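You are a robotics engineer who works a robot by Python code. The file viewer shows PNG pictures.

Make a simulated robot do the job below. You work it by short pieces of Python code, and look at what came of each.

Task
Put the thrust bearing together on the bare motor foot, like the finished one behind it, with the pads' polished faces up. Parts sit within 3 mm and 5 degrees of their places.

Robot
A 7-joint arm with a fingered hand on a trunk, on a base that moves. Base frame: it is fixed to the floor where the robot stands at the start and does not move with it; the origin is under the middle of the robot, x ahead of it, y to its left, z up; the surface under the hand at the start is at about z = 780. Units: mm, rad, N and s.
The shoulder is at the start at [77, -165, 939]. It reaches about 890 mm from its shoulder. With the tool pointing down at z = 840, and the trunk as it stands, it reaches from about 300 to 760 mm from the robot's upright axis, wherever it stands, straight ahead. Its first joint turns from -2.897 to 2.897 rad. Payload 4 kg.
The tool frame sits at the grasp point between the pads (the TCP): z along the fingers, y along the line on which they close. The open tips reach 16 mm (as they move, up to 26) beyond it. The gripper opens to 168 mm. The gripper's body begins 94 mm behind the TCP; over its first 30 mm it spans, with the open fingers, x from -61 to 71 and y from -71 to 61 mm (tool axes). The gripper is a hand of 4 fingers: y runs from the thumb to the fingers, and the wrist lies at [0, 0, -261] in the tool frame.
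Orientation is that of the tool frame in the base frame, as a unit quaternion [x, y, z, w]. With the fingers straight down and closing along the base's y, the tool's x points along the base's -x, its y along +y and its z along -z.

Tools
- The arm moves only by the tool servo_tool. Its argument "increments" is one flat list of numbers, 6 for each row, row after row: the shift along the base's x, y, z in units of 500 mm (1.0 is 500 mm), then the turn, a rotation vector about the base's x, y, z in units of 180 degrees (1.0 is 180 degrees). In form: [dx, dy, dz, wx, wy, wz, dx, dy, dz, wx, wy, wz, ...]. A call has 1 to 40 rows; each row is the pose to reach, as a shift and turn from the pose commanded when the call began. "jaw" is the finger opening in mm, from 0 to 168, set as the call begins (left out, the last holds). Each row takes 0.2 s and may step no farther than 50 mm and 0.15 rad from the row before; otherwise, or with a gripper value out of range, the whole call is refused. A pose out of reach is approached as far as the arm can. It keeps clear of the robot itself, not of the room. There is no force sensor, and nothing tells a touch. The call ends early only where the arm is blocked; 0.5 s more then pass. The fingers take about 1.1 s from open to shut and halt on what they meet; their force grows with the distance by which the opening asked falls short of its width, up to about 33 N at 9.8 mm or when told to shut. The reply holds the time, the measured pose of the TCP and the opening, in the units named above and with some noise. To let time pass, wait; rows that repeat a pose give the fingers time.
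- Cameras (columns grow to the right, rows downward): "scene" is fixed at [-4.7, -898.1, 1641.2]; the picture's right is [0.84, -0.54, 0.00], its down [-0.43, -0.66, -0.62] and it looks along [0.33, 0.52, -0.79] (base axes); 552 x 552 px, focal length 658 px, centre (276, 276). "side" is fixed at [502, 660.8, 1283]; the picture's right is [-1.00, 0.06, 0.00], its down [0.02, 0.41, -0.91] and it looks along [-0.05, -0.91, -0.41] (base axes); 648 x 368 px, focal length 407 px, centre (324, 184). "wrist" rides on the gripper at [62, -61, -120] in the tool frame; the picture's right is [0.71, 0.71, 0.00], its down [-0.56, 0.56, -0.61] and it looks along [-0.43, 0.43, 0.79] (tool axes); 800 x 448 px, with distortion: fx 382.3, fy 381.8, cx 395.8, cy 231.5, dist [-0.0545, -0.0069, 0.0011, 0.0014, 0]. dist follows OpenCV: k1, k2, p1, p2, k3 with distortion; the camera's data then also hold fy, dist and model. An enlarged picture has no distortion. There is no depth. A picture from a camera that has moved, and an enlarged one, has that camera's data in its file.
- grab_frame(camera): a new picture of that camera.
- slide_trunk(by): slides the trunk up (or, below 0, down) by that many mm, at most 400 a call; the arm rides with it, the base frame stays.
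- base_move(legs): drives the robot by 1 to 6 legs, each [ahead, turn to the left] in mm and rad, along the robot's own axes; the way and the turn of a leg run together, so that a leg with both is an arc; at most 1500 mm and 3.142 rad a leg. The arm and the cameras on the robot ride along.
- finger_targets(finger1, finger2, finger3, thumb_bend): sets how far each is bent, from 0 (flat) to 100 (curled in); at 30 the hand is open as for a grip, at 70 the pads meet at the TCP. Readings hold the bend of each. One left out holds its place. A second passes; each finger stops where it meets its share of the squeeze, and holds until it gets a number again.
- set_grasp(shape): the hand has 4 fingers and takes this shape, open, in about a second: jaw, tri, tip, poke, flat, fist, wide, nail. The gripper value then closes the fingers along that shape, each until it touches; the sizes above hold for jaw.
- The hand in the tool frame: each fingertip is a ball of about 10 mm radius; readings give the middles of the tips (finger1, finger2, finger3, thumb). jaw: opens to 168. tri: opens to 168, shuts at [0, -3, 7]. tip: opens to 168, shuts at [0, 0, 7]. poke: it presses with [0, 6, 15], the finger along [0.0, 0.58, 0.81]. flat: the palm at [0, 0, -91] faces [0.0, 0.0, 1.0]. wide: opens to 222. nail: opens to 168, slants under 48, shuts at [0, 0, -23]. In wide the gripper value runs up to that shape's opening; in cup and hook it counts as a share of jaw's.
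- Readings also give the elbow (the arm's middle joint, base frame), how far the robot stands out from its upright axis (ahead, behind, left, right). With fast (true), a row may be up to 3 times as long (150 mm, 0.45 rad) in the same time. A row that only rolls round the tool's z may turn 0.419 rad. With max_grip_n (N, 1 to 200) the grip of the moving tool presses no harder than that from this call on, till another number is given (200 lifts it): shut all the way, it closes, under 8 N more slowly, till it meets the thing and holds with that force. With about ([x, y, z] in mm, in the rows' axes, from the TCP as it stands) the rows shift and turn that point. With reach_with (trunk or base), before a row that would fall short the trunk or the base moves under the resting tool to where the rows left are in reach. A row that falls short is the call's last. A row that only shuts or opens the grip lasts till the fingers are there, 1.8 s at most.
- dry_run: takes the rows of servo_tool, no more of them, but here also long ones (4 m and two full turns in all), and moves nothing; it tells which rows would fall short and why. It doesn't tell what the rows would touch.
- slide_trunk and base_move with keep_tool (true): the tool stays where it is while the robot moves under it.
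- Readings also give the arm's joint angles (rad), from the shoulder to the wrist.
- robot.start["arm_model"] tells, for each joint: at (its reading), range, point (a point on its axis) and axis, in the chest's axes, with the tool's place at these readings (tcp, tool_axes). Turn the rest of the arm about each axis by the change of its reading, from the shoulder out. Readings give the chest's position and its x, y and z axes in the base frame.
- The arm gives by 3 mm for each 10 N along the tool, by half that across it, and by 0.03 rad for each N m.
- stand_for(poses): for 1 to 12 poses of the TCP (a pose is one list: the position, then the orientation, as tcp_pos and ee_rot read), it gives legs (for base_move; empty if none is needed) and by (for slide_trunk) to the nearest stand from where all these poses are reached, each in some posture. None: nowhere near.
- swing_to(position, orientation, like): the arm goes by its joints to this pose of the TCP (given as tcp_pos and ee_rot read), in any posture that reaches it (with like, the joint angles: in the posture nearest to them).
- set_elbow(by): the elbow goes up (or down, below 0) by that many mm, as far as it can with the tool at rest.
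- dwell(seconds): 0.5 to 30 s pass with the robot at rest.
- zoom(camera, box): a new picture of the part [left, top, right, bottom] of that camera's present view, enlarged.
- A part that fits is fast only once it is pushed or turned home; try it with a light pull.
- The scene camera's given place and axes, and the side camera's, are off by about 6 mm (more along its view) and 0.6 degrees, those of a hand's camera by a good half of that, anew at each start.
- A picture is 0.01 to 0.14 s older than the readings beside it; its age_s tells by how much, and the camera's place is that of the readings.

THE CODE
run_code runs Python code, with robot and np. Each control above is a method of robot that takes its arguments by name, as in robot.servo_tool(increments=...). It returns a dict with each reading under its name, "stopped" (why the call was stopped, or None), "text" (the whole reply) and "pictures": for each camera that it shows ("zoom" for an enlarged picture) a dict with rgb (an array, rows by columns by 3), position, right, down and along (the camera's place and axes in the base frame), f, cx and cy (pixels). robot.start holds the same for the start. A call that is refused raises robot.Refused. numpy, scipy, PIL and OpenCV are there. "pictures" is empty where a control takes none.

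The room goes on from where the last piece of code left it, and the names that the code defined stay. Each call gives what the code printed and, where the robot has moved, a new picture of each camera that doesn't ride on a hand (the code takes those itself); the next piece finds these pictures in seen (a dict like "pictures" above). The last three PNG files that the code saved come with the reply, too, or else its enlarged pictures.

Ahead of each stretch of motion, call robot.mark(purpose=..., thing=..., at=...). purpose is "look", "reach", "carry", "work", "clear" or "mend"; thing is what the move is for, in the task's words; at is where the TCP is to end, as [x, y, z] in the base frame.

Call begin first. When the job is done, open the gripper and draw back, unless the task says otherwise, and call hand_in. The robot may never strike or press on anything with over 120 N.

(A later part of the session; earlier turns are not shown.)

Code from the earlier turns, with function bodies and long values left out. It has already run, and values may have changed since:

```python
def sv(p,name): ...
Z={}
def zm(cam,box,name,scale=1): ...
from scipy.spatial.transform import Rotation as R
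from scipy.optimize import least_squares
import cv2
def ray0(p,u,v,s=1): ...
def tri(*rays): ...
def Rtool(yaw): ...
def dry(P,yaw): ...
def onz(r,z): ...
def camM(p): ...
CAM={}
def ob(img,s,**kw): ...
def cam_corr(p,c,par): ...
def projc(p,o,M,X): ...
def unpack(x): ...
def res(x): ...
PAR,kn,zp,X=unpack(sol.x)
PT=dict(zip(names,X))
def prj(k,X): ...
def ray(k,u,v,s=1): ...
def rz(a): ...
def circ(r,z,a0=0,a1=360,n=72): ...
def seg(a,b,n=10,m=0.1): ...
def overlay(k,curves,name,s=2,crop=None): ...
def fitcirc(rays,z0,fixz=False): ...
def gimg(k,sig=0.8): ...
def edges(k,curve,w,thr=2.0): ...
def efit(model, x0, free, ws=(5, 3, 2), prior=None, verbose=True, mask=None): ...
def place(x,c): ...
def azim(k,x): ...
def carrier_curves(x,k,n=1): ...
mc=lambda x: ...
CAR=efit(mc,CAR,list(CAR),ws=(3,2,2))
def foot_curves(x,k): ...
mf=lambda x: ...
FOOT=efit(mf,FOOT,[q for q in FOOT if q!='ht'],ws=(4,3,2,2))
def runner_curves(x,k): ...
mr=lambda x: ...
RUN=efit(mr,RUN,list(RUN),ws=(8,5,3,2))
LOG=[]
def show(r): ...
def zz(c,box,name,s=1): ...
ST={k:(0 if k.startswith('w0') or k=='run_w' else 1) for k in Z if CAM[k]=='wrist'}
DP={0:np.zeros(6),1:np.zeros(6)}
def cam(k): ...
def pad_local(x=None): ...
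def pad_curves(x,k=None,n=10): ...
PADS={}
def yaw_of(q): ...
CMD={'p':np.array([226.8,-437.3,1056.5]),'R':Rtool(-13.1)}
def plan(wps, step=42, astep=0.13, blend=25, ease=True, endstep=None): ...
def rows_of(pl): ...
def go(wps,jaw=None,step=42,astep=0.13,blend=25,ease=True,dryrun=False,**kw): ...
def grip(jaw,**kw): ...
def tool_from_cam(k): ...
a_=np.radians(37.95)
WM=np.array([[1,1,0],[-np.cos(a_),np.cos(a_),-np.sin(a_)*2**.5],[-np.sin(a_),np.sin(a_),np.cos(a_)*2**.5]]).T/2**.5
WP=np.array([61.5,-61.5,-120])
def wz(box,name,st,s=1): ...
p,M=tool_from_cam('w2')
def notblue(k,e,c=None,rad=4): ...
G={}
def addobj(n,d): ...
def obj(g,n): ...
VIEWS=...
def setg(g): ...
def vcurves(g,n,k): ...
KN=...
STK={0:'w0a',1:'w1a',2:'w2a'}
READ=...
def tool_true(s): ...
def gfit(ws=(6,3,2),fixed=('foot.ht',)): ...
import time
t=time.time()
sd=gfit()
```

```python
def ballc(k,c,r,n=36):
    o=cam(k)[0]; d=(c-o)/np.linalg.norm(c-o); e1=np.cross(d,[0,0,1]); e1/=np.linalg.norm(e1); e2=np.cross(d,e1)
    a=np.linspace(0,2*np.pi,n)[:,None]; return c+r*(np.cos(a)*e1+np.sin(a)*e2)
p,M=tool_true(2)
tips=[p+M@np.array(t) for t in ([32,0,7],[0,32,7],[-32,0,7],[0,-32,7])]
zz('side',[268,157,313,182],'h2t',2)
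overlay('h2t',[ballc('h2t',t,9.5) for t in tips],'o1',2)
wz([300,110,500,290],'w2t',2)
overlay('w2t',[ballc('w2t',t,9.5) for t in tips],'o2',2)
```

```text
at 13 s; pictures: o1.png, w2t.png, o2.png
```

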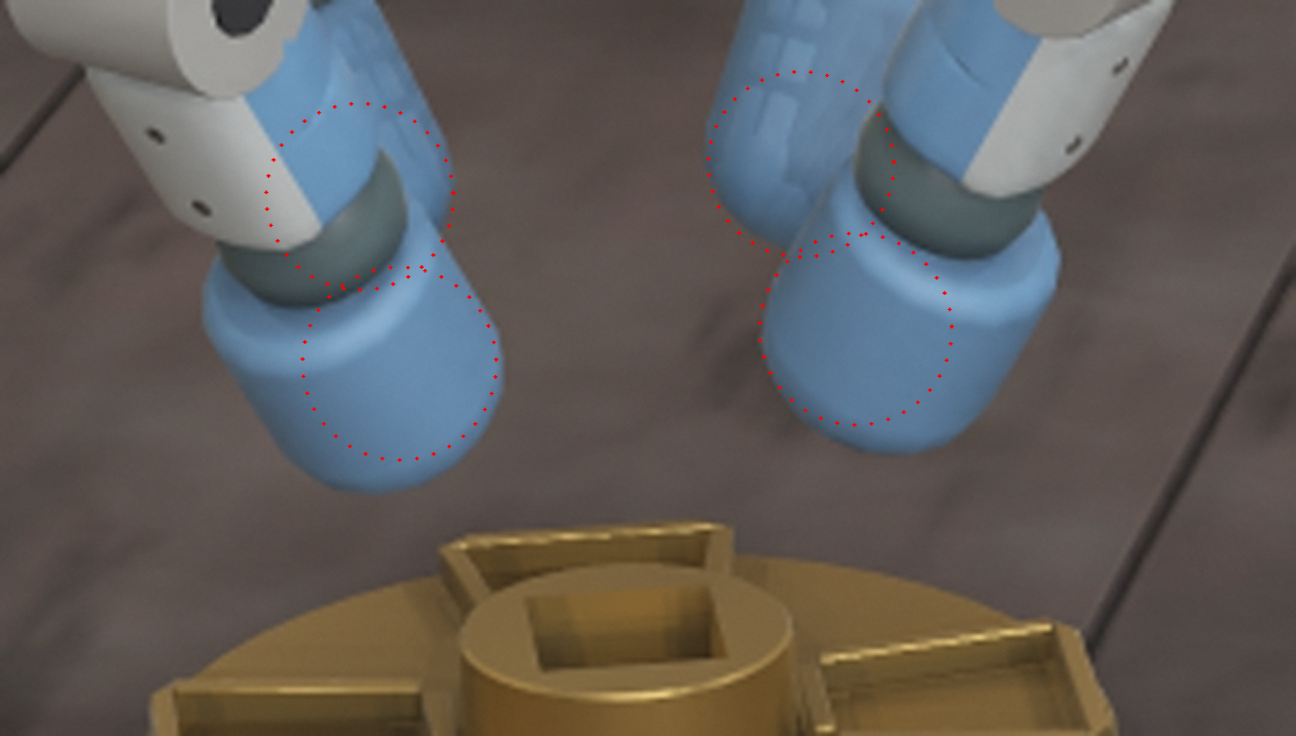

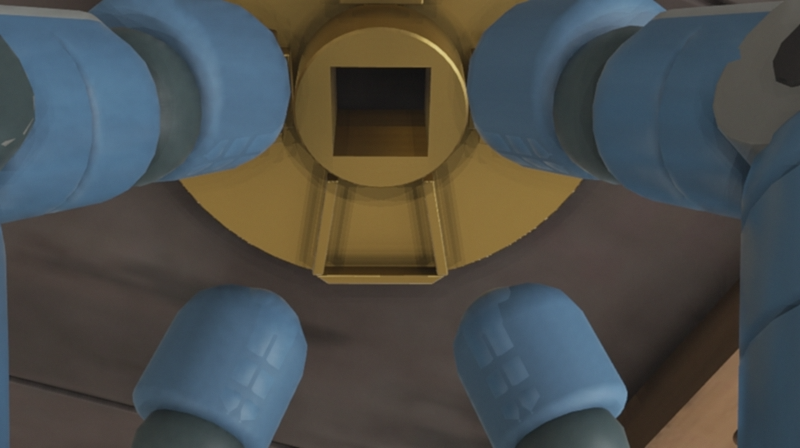

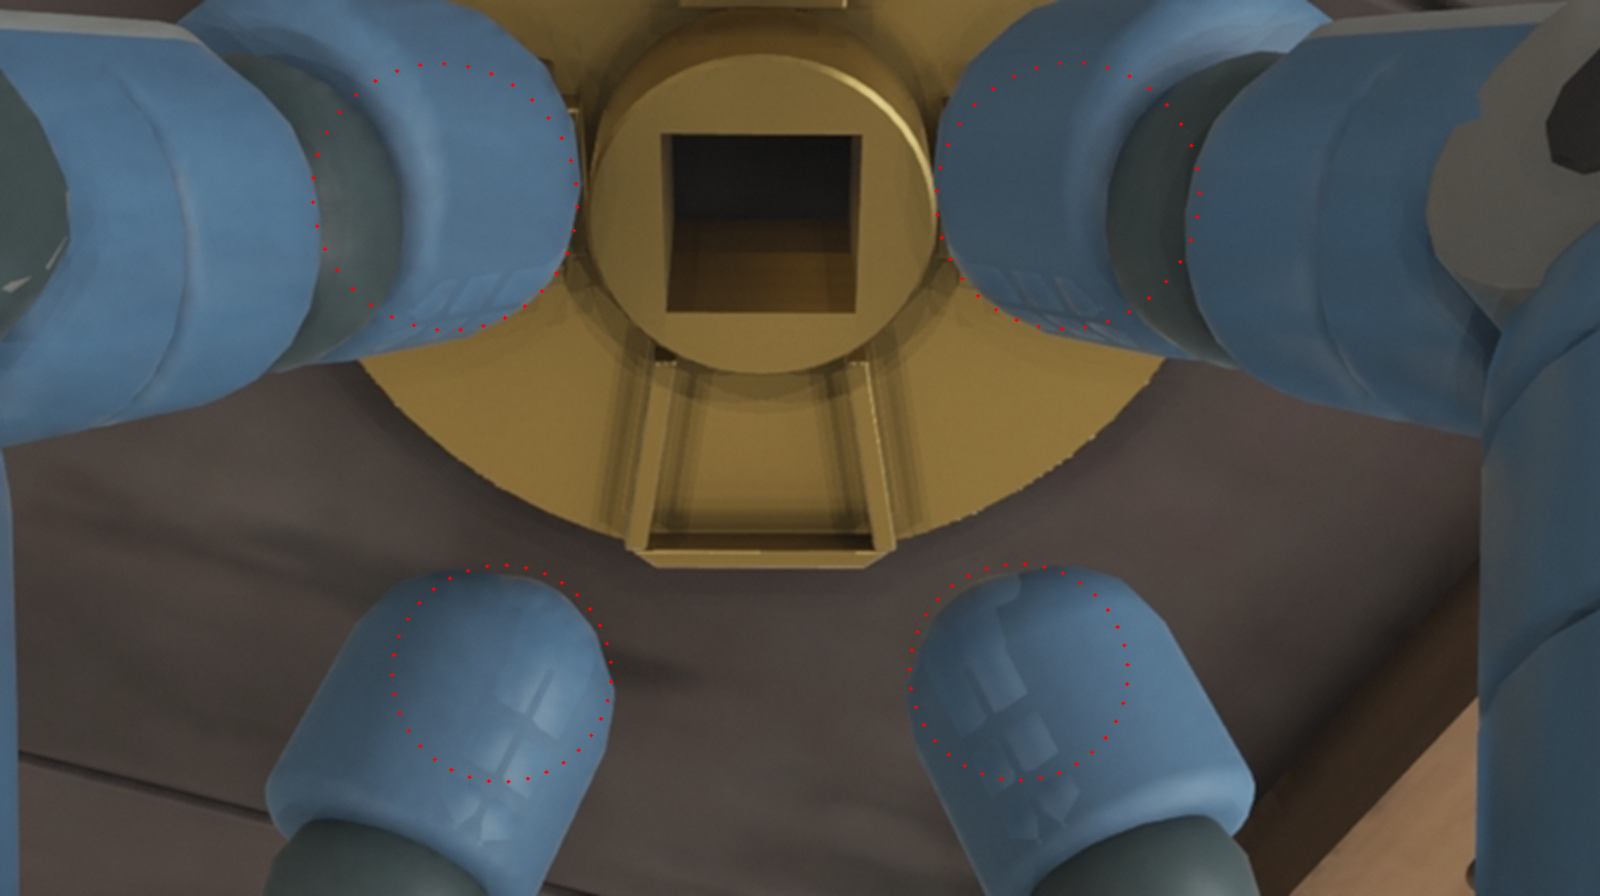

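```python
# re-base the command bookkeeping on the measured pose
p,M=tool_true(2); CMD['p']=p.copy(); CMD['R']=R.from_matrix(M)
robot.mark(purpose='reach',thing='pad carrier',at=[539.4,-441.1,805.6])
r=go([([539.4,-441.1,805.6],Rtool(-38.3))],step=22)
wz([250,100,550,330],'w3',3,1.5)
zz('side',[262,165,318,197],'h3t',2)
print(tool_from_cam('w3')[0])
```

```text
{'stopped': None, 'time_s': 13.8, 'tcp_pos': [538.1, -443.2, 806.6], 'ee_rot': [0.329, 0.944, 0.002, 0.003], 'finger_gap': 45.2, 'shape': 'jaw', 'bend': [59.0, 59.0, 59.0, 59.0], 'fingertips': [[32.0, 0.3, 6.8], [0.0, 32.1, 6.5], [-33.2, 0.5, 7.3], [0.0, -31.9, 7.4]], 'joint angles': [0.784, -0.698, 0.635, 1.58, -0.005, 0.922, -1.21], 'robot x, y, heading': [-24.6, -152.4, -0.23], 'chest position': [-23.3, -155.2, 1020.9]}
rows 4 cmd [ 539.4 -441.1  805.6] err [-1.3 -2.1  1. ] rot err deg [ 0.1  -0.4  -0.13]
[ 536.63 -443.51  805.66]
at 14 s; pictures: scene, side, w3.png, h3t.png
```

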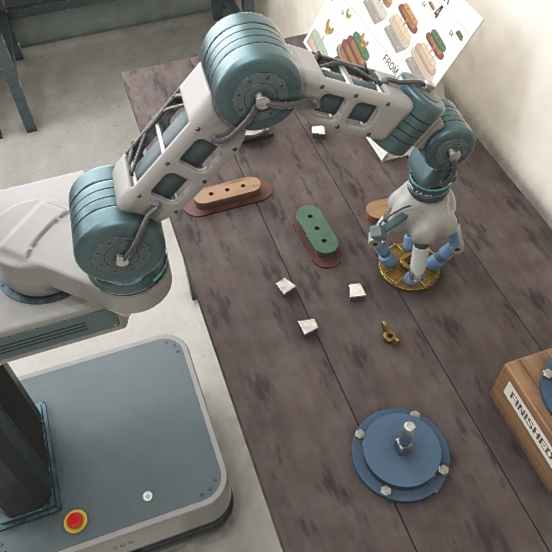

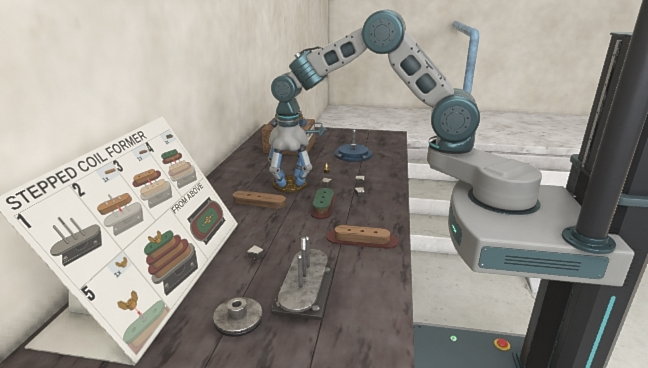

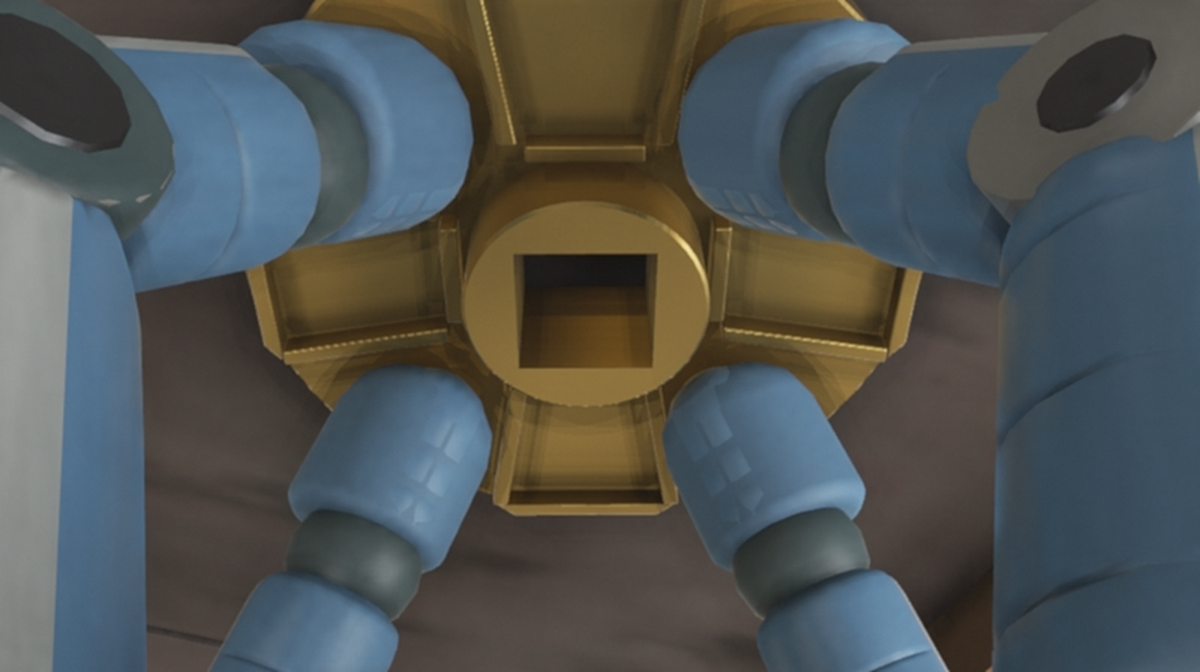

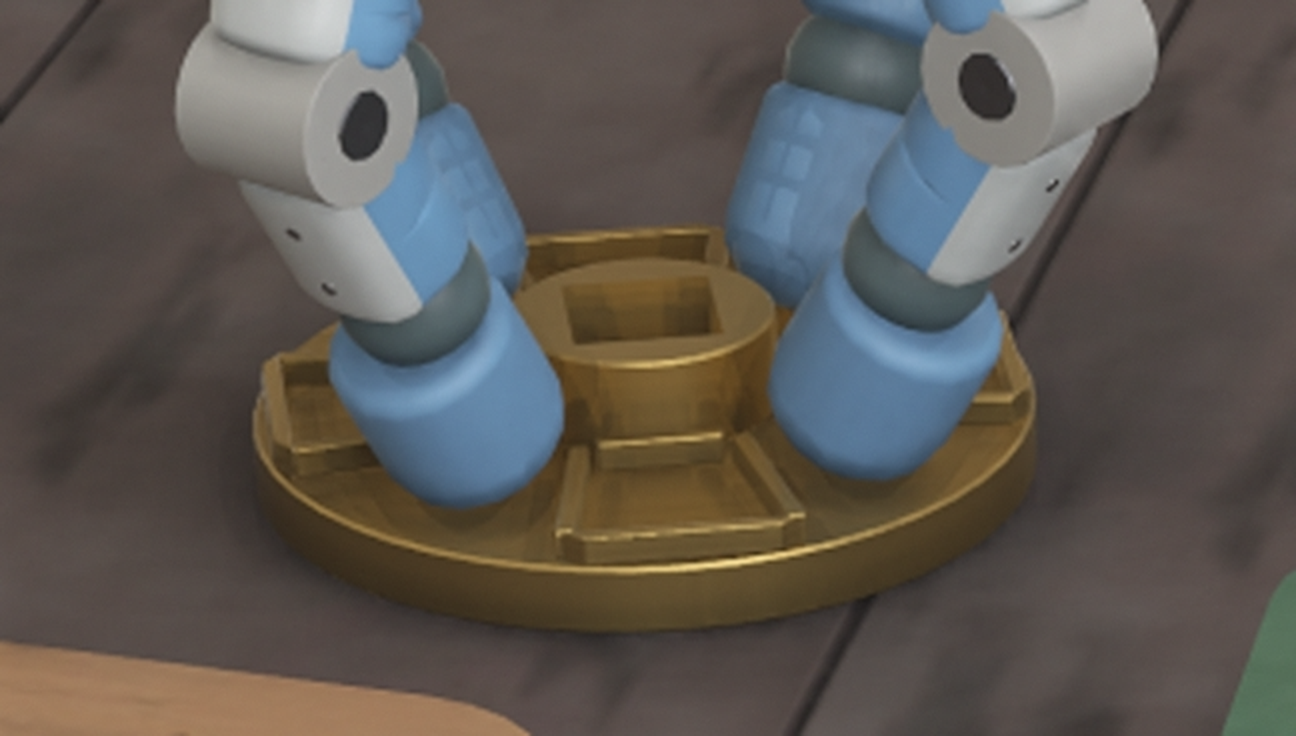

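```python
CAR=obj(G,'car'); FOOT=obj(G,'foot'); FOOT['a']=-13.2; RUN=obj(G,'run'); PADS={k:obj(G,k) for k in 'ABCD'}
def fit1(curvefn,x0,imgs,free=('x','y','z','a','tx','ty'),ws=(20,10,5,3,2),prior=None,mask=notblue,ov=None,verbose=True):
    x0={'tx':0.,'ty':0.,'a':0.,**x0}
    x=efit(lambda x:[(k,c) for k in imgs for c in curvefn(x,k)],x0,list(free),ws=ws,prior=prior,mask=mask,verbose=verbose)
    if ov: overlay(imgs[0],curvefn(x,imgs[0]),ov,1.5)
    return x
def poseM(x): return R.from_rotvec(np.radians([x.get('tx',0),x.get('ty',0),0])).as_matrix()@rz(x.get('a',0)),np.array([x['x'],x['y'],x['z']])
def tool_given_obj(k,xfit,xtrue):
    # true tool pose, from the object's pose as fitted in picture k and its known true pose
    p,M=tool_from_cam(k); A,a=poseM(xfit); B,b=poseM(xtrue)
    return B@A.T@(p-a)+b,B@A.T@M
def report(p,M): print('tool',p,'yaw',round(yaw_of(R.from_matrix(M).as_quat()),2),'tilt(about x,y)',np.degrees([M[1,2],-M[0,2]]))
x=fit1(carrier_curves,CAR,['w3'],ov='o1')
report(*tool_given_obj('w3',x,CAR)); report(*tool_from_cam('w3'))
x2=fit1(carrier_curves,CAR,['w2a'])
report(*tool_given_obj('w2a',x2,CAR)); report(*tool_from_cam('w2a'))
```

```text
{'x': (537.18, 0.16), 'y': (-442.16, 0.04), 'z': (779.3, 0.19), 'a': (6.63, 0.08), 'tx': (-0.16, 0.13), 'ty': (0.06, 0.17)} n 178 med 0.24
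tool [ 538.83 -442.55  806.16] yaw -38.36 tilt(about x,y) [ 0.2  -0.36]
tool [ 536.63 -443.51  805.66] yaw -38.39 tilt(about x,y) [ 0.04 -0.3 ]
{'x': (539.39, 0.08), 'y': (-441.15, 0.04), 'z': (779.81, 0.15), 'a': (6.66, 0.07), 'tx': (-0.07, 0.13), 'ty': (0.05, 0.13)} n 200 med 0.29
tool [ 539.67 -440.65  848.59] yaw -37.85 tilt(about x,y) [-0.12  0.33]
tool [ 539.71 -440.58  848.6 ] yaw -37.86 tilt(about x,y) [-0.19  0.38]
at 14 s; pictures: o1.png
```

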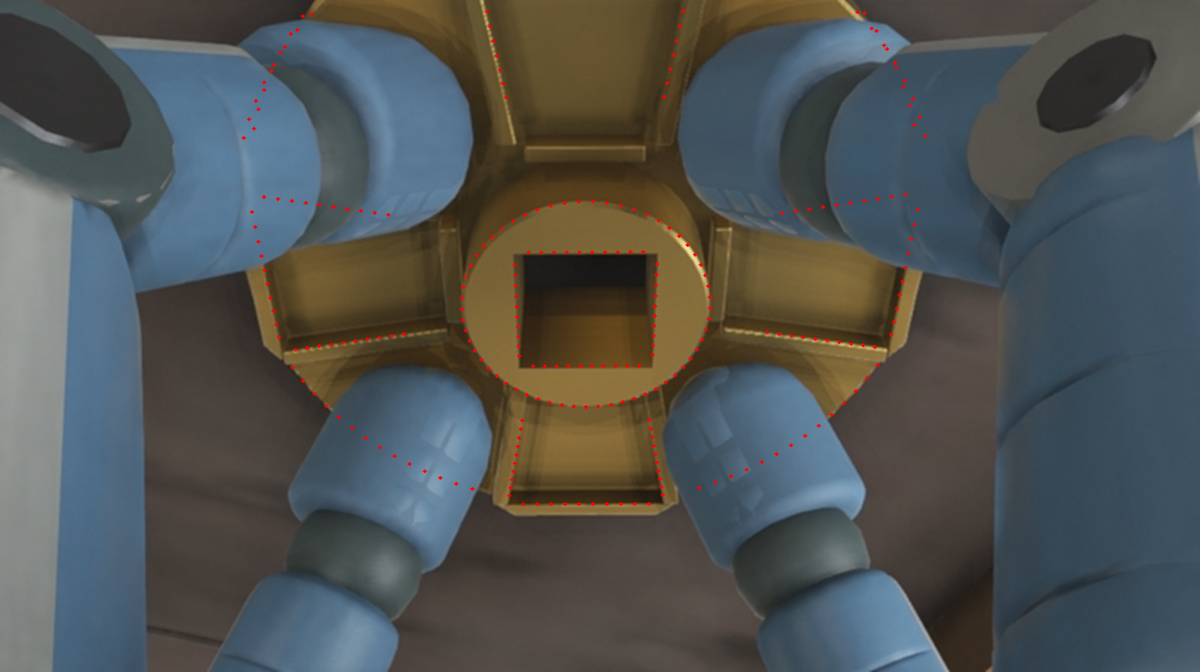

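```python
r=go([(CMD['p']+[0.4,1.2,-0.4],CMD['R'])],jaw=0,max_grip_n=30)
wz([250,100,550,330],'w4',4,1.5)
x=fit1(carrier_curves,CAR,['w4'],ov='o1')
def inhand(k,x):
    p,M=tool_from_cam(k); A,a=poseM(x); return M.T@A,M.T@(a-p)
def rep_in(H):
    F=R.from_quat([0,1,0,0]).as_matrix(); print('in hand (upright axes): pos',F@H[1],'euler zyx',R.from_matrix(F@H[0]).as_euler('zyx',degrees=True))
H=inhand('w4',x); rep_in(H)
```

```text
{'stopped': None, 'time_s': 14.5, 'tcp_pos': [539.0, -441.5, 806.7], 'ee_rot': [0.329, 0.944, 0.001, 0.003], 'finger_gap': 29.7, 'shape': 'jaw', 'bend': [62.0, 62.0, 63.0, 63.0], 'fingertips': [[25.8, -0.1, 7.1], [0.0, 25.6, 7.7], [-25.0, 0.9, 6.8], [-0.2, -24.2, 6.7]], 'joint angles': [0.782, -0.698, 0.634, 1.58, -0.002, 0.922, -1.208], 'robot x, y, heading': [-24.6, -152.4, -0.231], 'chest position': [-23.4, -155.2, 1020.9]}
rows 1 cmd [ 539.8 -439.9  805.2] err [-0.8 -1.6  1.5] rot err deg [-0.   -0.36 -0.13]
{'x': (538.05, 0.13), 'y': (-441.29, 0.05), 'z': (779.55, 0.18), 'a': (6.52, 0.11), 'tx': (-0.21, 0.14), 'ty': (0.31, 0.27)} n 143 med 0.42
in hand (upright axes): pos [ -0.7    0.56 -26.34] euler zyx [44.98  0.39 -0.54]
at 15 s; pictures: scene, side, w4.png, o1.png
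```

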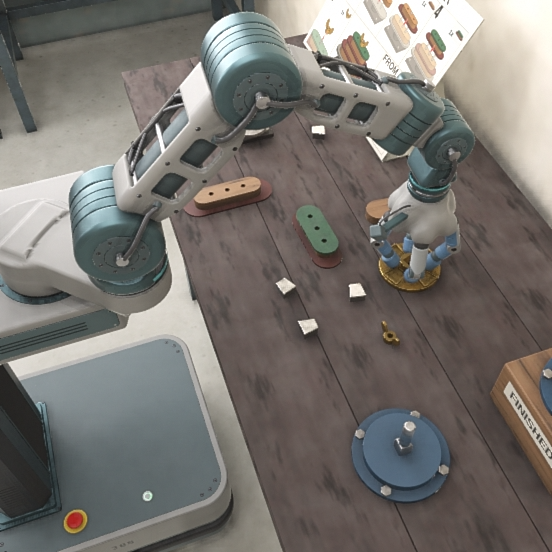

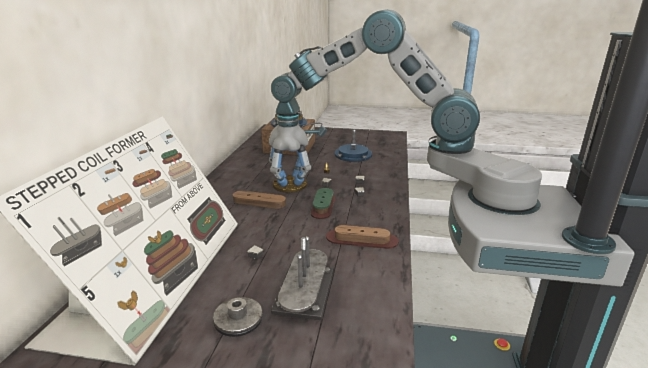

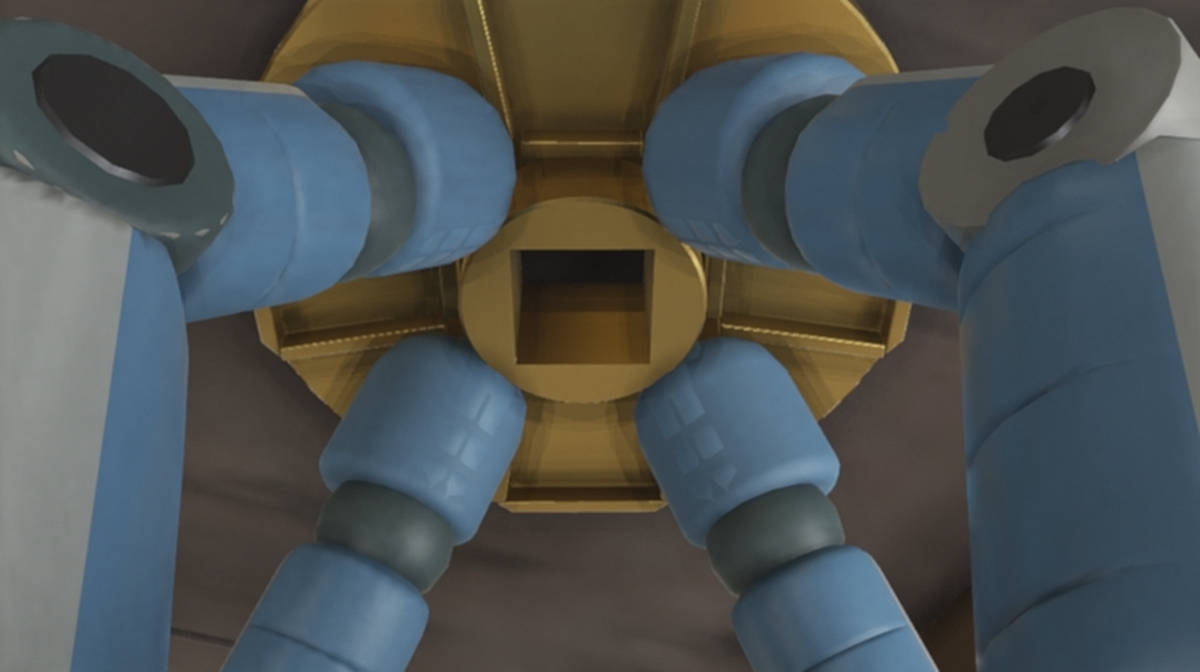

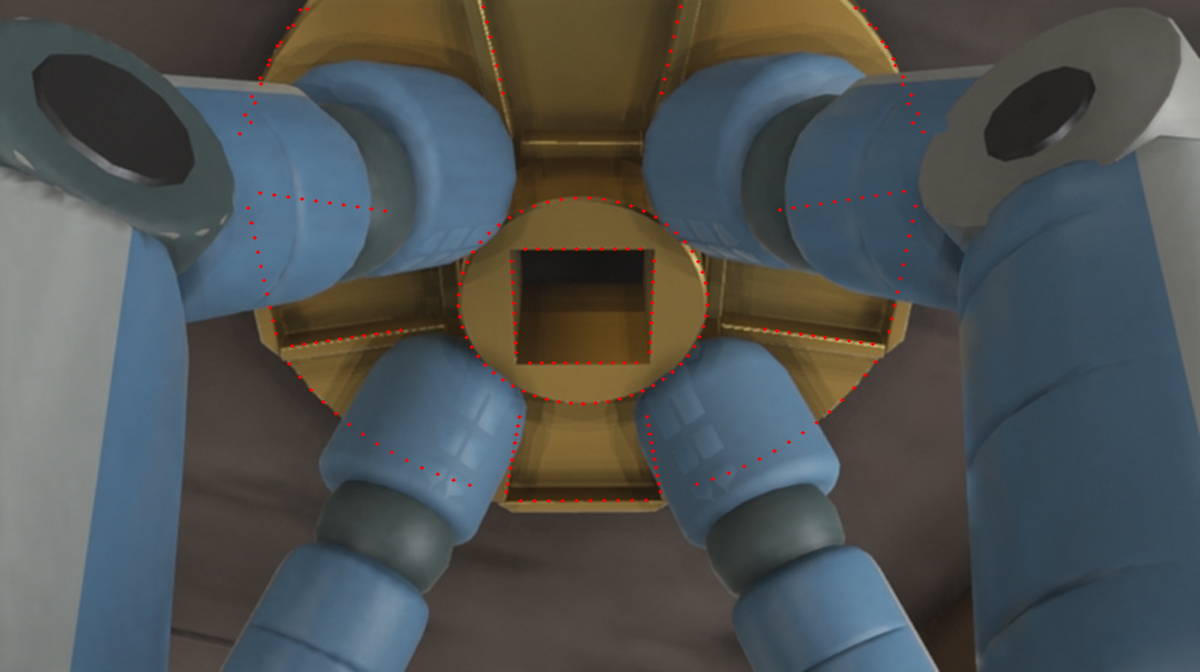

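```python
robot.mark(purpose='carry',thing='pad carrier',at=[320.6,-685.8,828])
r=go([(CMD['p']+[0,0,40],CMD['R'])],step=18)
wz([250,100,550,330],'w5',5,1.5)
def from_inhand(k,H,base):
    p,M=tool_from_cam(k); A=M@H[0]; a=p+M@H[1]
    yaw=np.degrees(np.arctan2(A[1,0],A[0,0])); t=np.degrees(R.from_matrix(A@rz(yaw).T).as_rotvec())
    return {**base,'x':a[0],'y':a[1],'z':a[2],'a':yaw,'tx':t[0],'ty':t[1]}
x=fit1(carrier_curves,from_inhand('w5',H,CAR),['w5'],ws=(8,5,3,2),ov='o1')
H=inhand('w5',x); rep_in(H)
```

```text
{'stopped': None, 'time_s': 15.9, 'tcp_pos': [539.1, -441.9, 844.4], 'ee_rot': [0.329, 0.944, 0.001, 0.003], 'finger_gap': 30.1, 'shape': 'jaw', 'bend': [63.0, 63.0, 64.0, 63.0], 'fingertips': [[23.8, 0.1, 5.7], [-0.3, 24.0, 6.4], [-21.5, 0.8, 6.1], [0.2, -22.2, 5.2]], 'joint angles': [0.77, -0.688, 0.559, 1.56, -0.003, 1.018, -1.208], 'robot x, y, heading': [-24.6, -152.4, -0.23], 'chest position': [-22.8, -155.4, 1020.8]}
rows 5 cmd [ 539.8 -439.9  845.2] err [-0.7 -2.  -0.8] rot err deg [-0.   -0.36 -0.13]
{'x': (538.11, 0.11), 'y': (-438.75, 0.06), 'z': (818.45, 0.16), 'a': (6.74, 0.13), 'tx': (-0.94, 0.17), 'ty': (0.77, 0.18)} n 133 med 0.29
in hand (upright axes): pos [ -1.05   0.68 -25.82] euler zyx [45.11  0.25 -1.51]
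at 16 s; pictures: scene, side, w5.png, o1.png
```

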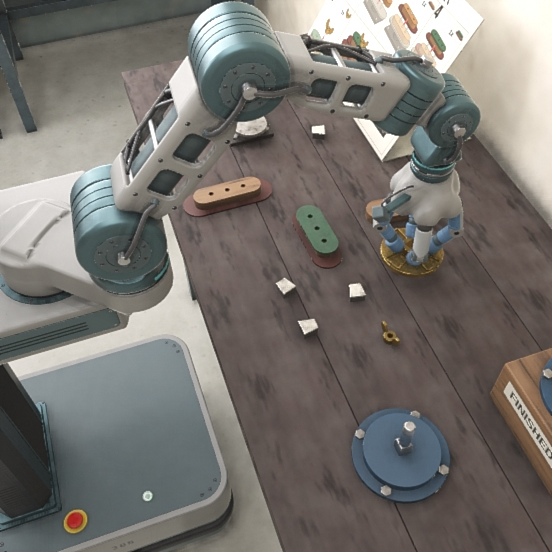

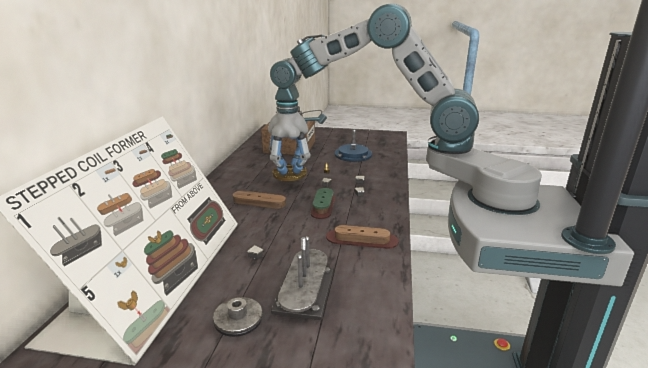

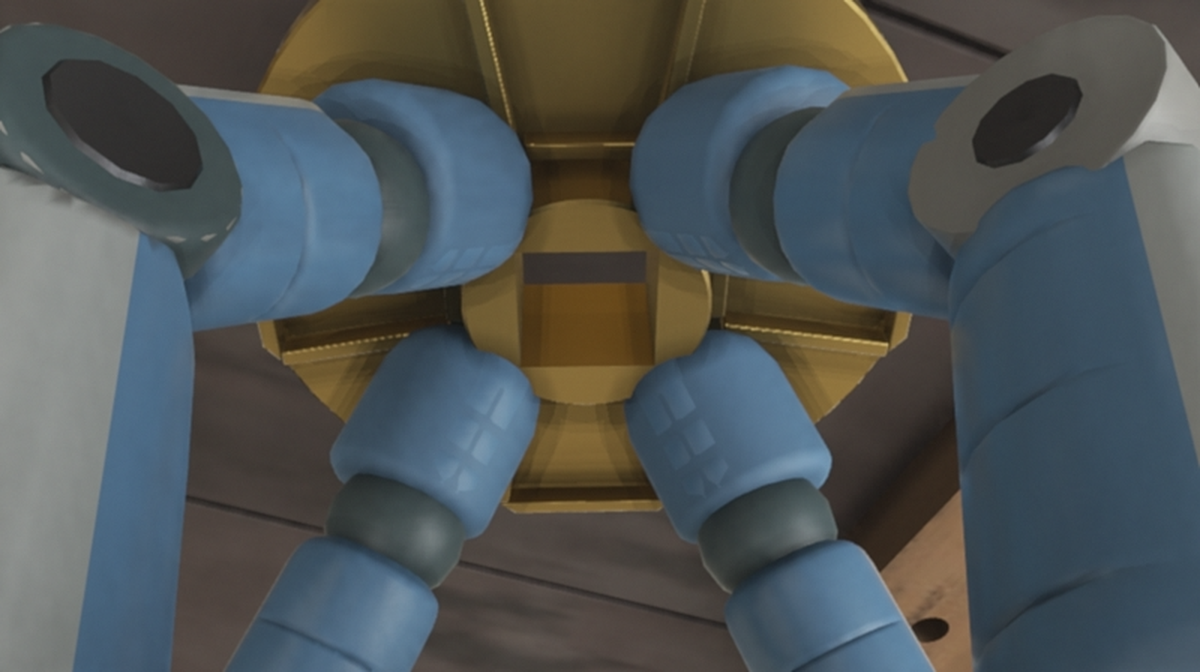

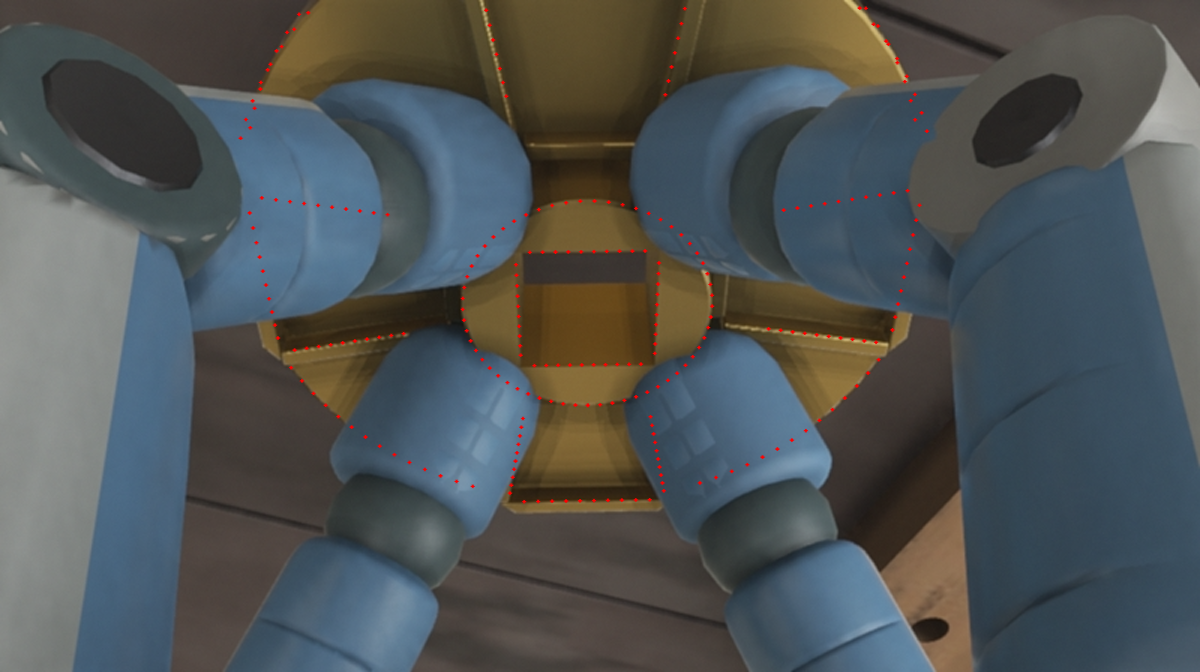

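```python
def tool_for(H,pos,yaw):
    M=rz(yaw)@H[0].T; return np.array(pos,float)-M@H[1],R.from_matrix(M)
def rebase(p,M): CMD['p']=np.array(p,float); CMD['R']=R.from_matrix(M)
CMD['p']=CMD['p']+[-0.6,-1.0,-0.8]; CMD['R']=R.from_rotvec(np.radians([0,-0.18,0]))*CMD['R']
F=np.array([FOOT['x'],FOOT['y'],0])
pt,Rt=tool_for(H,F+[0,0,880],-13.2); print(pt,Rt.as_quat())
r=go([([525,-458,920],CMD['R']),(pt+[0,0,18],Rt),(pt,Rt)],step=36,blend=30)
wz([200,0,600,330],'w6',6,1.5)
zz('side',[317,105,387,165],'h6',2)
```

```text
[ 319.96 -687.31  905.8 ] [0.49 0.87 0.01 0.01]
{'stopped': None, 'time_s': 19.7, 'tcp_pos': [318.8, -685.3, 905.5], 'ee_rot': [0.489, 0.872, 0.01, 0.009], 'finger_gap': 30.5, 'shape': 'jaw', 'bend': [63.0, 63.0, 64.0, 63.0], 'fingertips': [[23.8, 0.1, 5.7], [-0.3, 24.0, 6.4], [-21.5, 0.8, 6.1], [0.2, -22.2, 5.2]], 'joint angles': [1.168, -0.422, 0.475, 1.466, -0.072, 1.192, -1.454], 'robot x, y, heading': [-24.6, -152.4, -0.23], 'chest position': [-22.9, -155.8, 1021.0]}
rows 13 cmd [ 319.96 -687.31  905.8 ] err [-1.16  2.01 -0.3 ] rot err deg [-0.08 -0.05 -0.26]
at 20 s; pictures: scene, side, w6.png, h6.png
```

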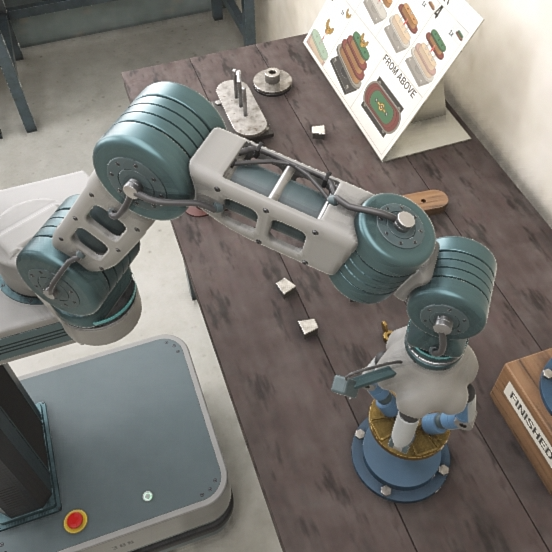

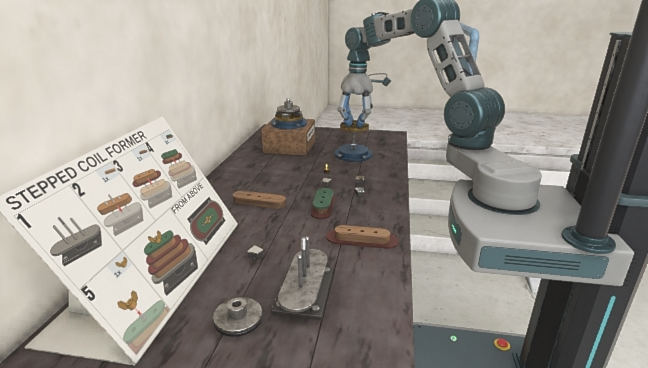

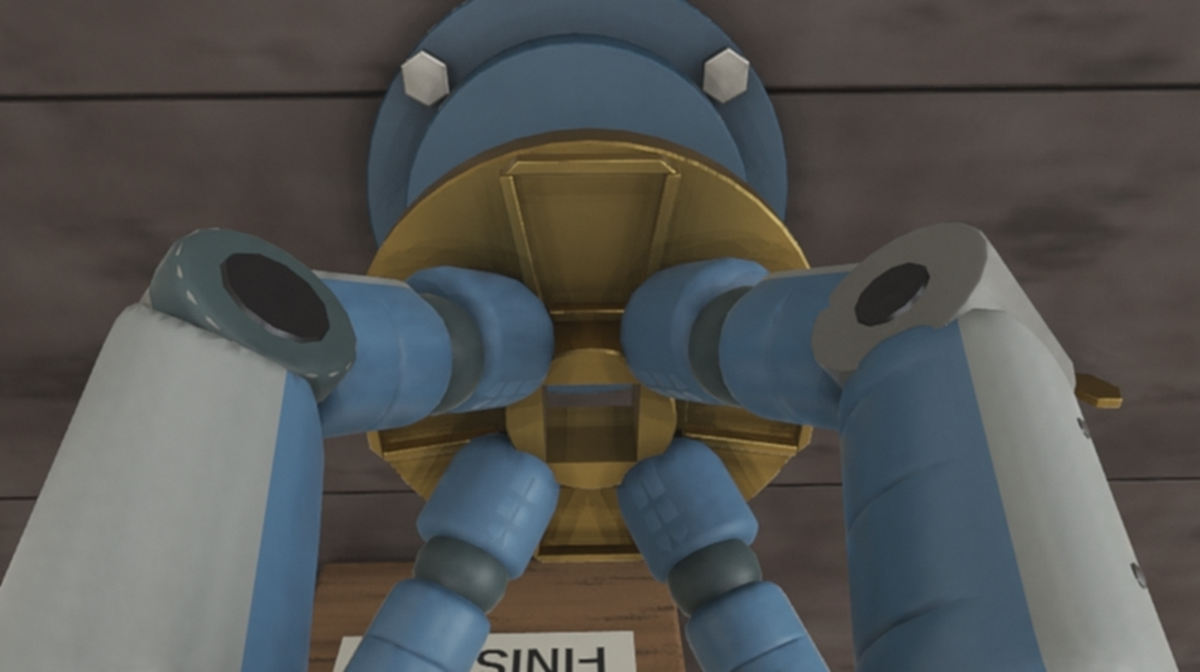

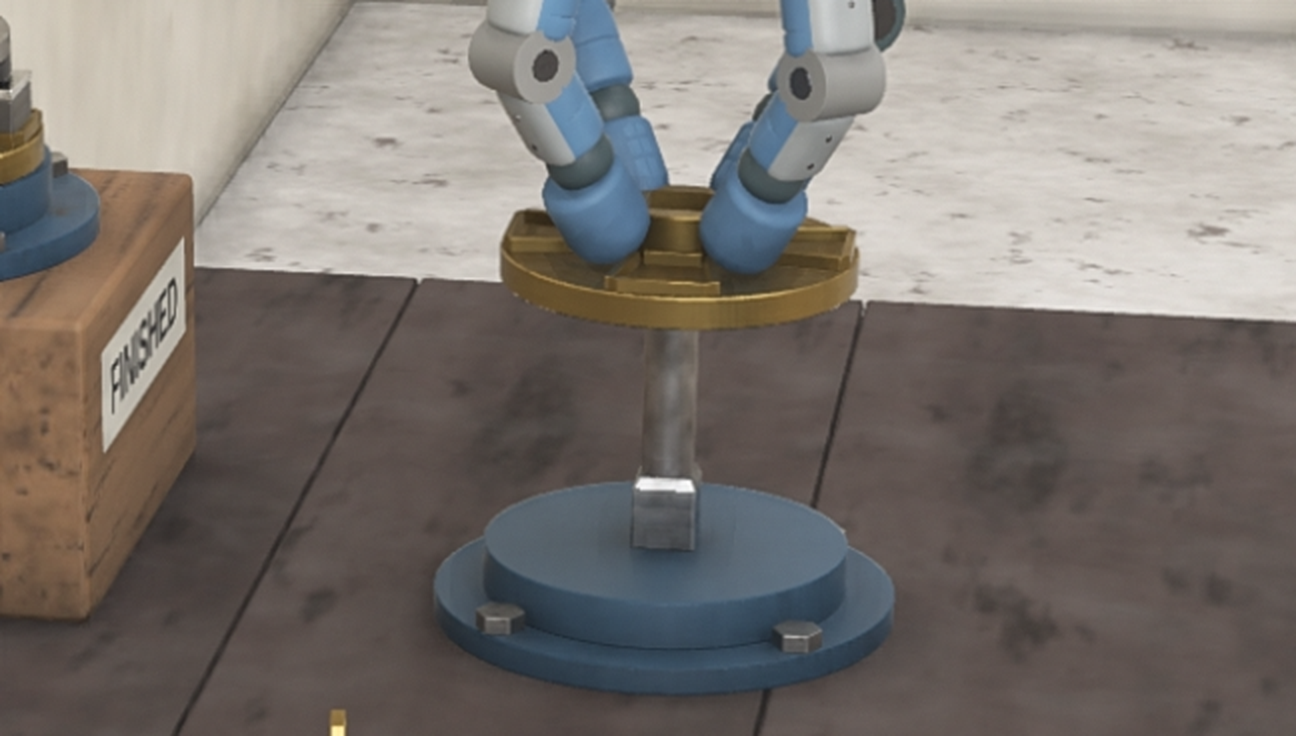

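```python
zz('scene',[350,385,465,505],'c6',2)
x=fit1(carrier_curves,from_inhand('w6',H,CAR),['w6'],ws=(8,5,3,2)); H=inhand('w6',x); rep_in(H); xw=x
def rim_curves(x,k):
    az=azim(k,x); c=[circ(x['rp'],0,az-80,az+80,50),circ(x['rp'],x['hp'],az-80,az+80,50)]
    for q in range(4):
        if np.cos(np.radians(az-90*q))>0.4: c.append(seg([x['ro'],-x['wo'],x['hw']],[x['ro'],x['wo'],x['hw']])@rz(90*q).T)
    return [place(x,v) for v in c]
xf=fit1(rim_curves,x,['c6','h6'],free=('x','y','z','tx','ty'),ws=(8,5,3,2),mask=None,prior={'tx':(x['tx'],.2),'ty':(x['ty'],.2)},ov='o1')
def foot_w(x,k):
    az=azim(k,x); c=[circ(x['r1'],x['h1'],az-85,az+85,60),circ(x['r0'],x['h0'],az-95,az-55,20),circ(x['r0'],x['h0'],az+55,az+95,20),circ(x['r0'],x['h0'],az-35,az+35,30)]
    return [place(x,v) for v in c]
wz([280,0,520,135],'w6b',6)
fw=fit1(foot_w,FOOT,['w6b'],free=('x','y','z'),ws=(15,8,4,2),mask=None,ov='o2')
print('carrier - foot, wrist:',[round(xw[q]-fw[q],2) for q in 'xyz'],'fixed:',[round(xf[q]-FOOT[q],2) for q in 'xyz'])
```

```text
{'x': (316.98, 0.16), 'y': (-682.79, 0.09), 'z': (879.87, 0.22), 'a': (-13.56, 0.12), 'tx': (-0.26, 0.22), 'ty': (-0.49, 0.21)} n 137 med 0.23
in hand (upright axes): pos [ -1.09   0.53 -25.65] euler zyx [45.11 -0.05 -1.21]
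{'x': (319.4, 0.16), 'y': (-683.36, 0.14), 'z': (880.71, 0.18), 'tx': (0.34, 0.28), 'ty': (-0.68, 0.26)} n 231 med 0.33
{'x': (318.48, 0.05), 'y': (-685.11, 0.04), 'z': (778.65, 0.21)} n 98 med 0.32
carrier - foot, wrist: [-1.5, 2.33, 101.22] fixed: [-1.22, 2.43, 101.35]
at 20 s; pictures: o1.png, w6b.png, o2.png
```

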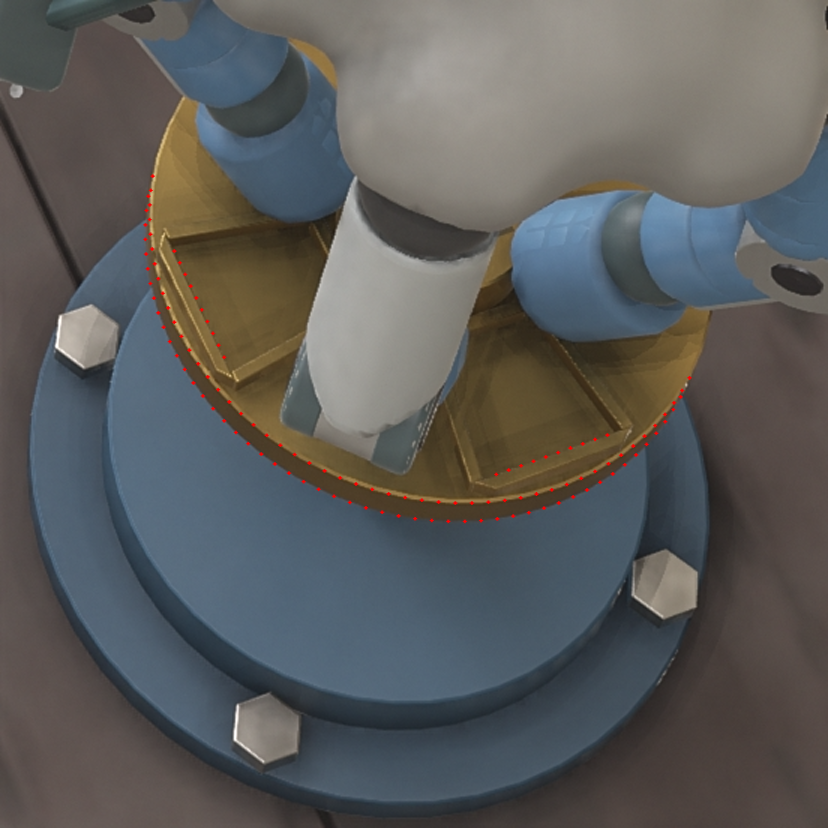

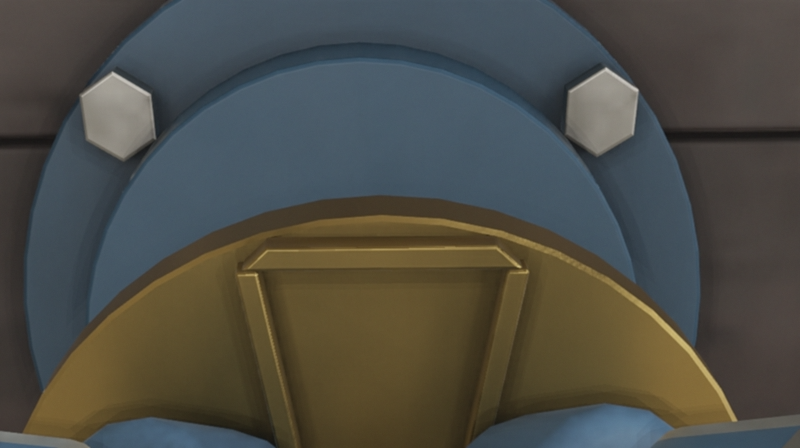

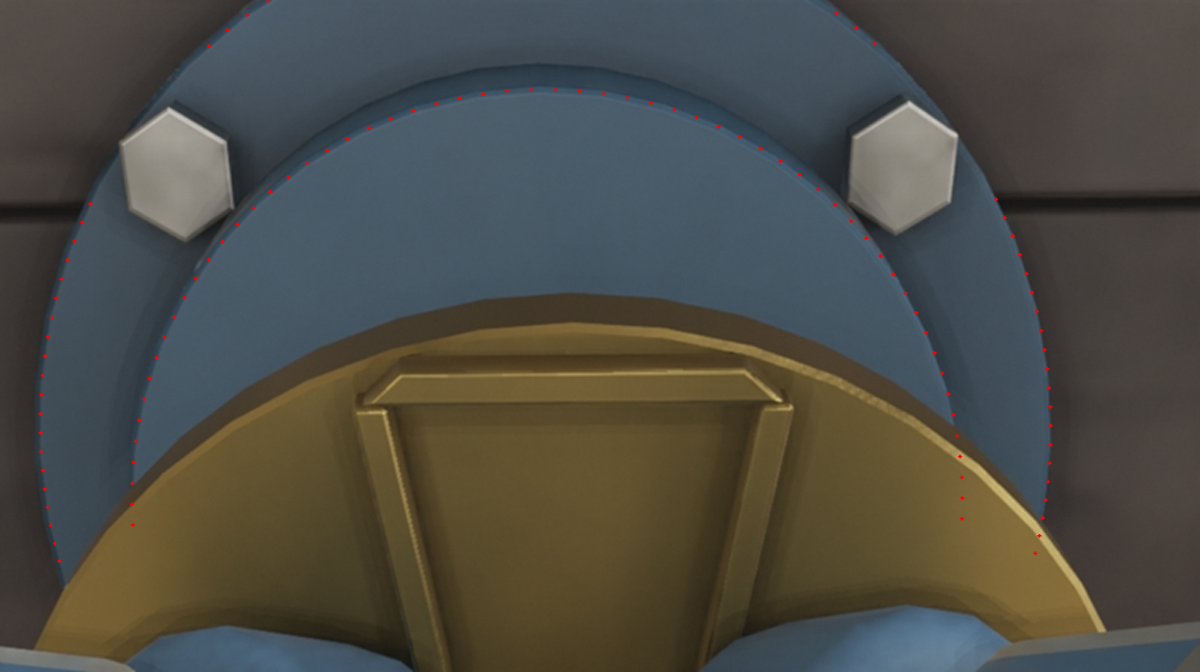

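```python
Rn=R.from_rotvec(np.radians([0,0.3,0.3]))*CMD['R']
p1=CMD['p']+[1.45,-2.4,-3]
r=go([(p1,Rn),(p1+[0,0,-50],Rn)],step=12,blend=3)
def meas_car(tag,st):
    global H
    wz([200,20,600,330],'w'+tag,st); zz('side',[317,120,387,165],'h'+tag,2); zz('scene',[345,390,465,510],'c'+tag,1.5)
    xw=fit1(carrier_curves,from_inhand('w'+tag,H,CAR),['w'+tag],ws=(8,5,3,2)); H=inhand('w'+tag,xw); rep_in(H)
    xf=fit1(rim_curves,xw,['c'+tag,'h'+tag],free=('x','y','z','tx','ty'),ws=(10,6,3,2),mask=None,prior={'tx':(xw['tx'],.2),'ty':(xw['ty'],.2)},ov='o1')
    print('fixed:',[round(xf[q]-FOOT[q],2) for q in 'xyz']); return xw,xf
xw,xf=meas_car('7',7)
```

```text
{'stopped': None, 'time_s': 22.5, 'tcp_pos': [322.0, -689.1, 852.8], 'ee_rot': [0.487, 0.873, 0.01, 0.007], 'finger_gap': 30.0, 'shape': 'jaw', 'bend': [63.0, 63.0, 64.0, 63.0], 'fingertips': [[23.8, 0.1, 5.7], [-0.3, 24.0, 6.4], [-21.5, 0.8, 6.1], [-0.2, -21.2, 6.6]], 'joint angles': [1.166, -0.426, 0.567, 1.511, -0.051, 1.061, -1.477], 'robot x, y, heading': [-24.6, -152.4, -0.231], 'chest position': [-23.0, -155.7, 1021.0]}
rows 7 cmd [ 321.41 -689.71  852.8 ] err [0.59 0.61 0.  ] rot err deg [ 0.03 -0.15 -0.3 ]
{'x': (319.84, 0.27), 'y': (-687.92, 0.11), 'z': (827.38, 0.34), 'a': (-13.32, 0.12), 'tx': (0.04, 0.21), 'ty': (-0.09, 0.24)} n 131 med 0.27
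in hand (upright axes): pos [ -1.26   0.36 -25.44] euler zyx [45.12  0.05 -1.3 ]
{'x': (322.4, 0.12), 'y': (-687.57, 0.12), 'z': (827.15, 0.15), 'tx': (0.31, 0.24), 'ty': (-0.45, 0.16)} n 231 med 0.22
fixed: [1.78, -1.78, 47.78]
at 22 s; pictures: scene, side, h7.png, c7.png, o1.png
```

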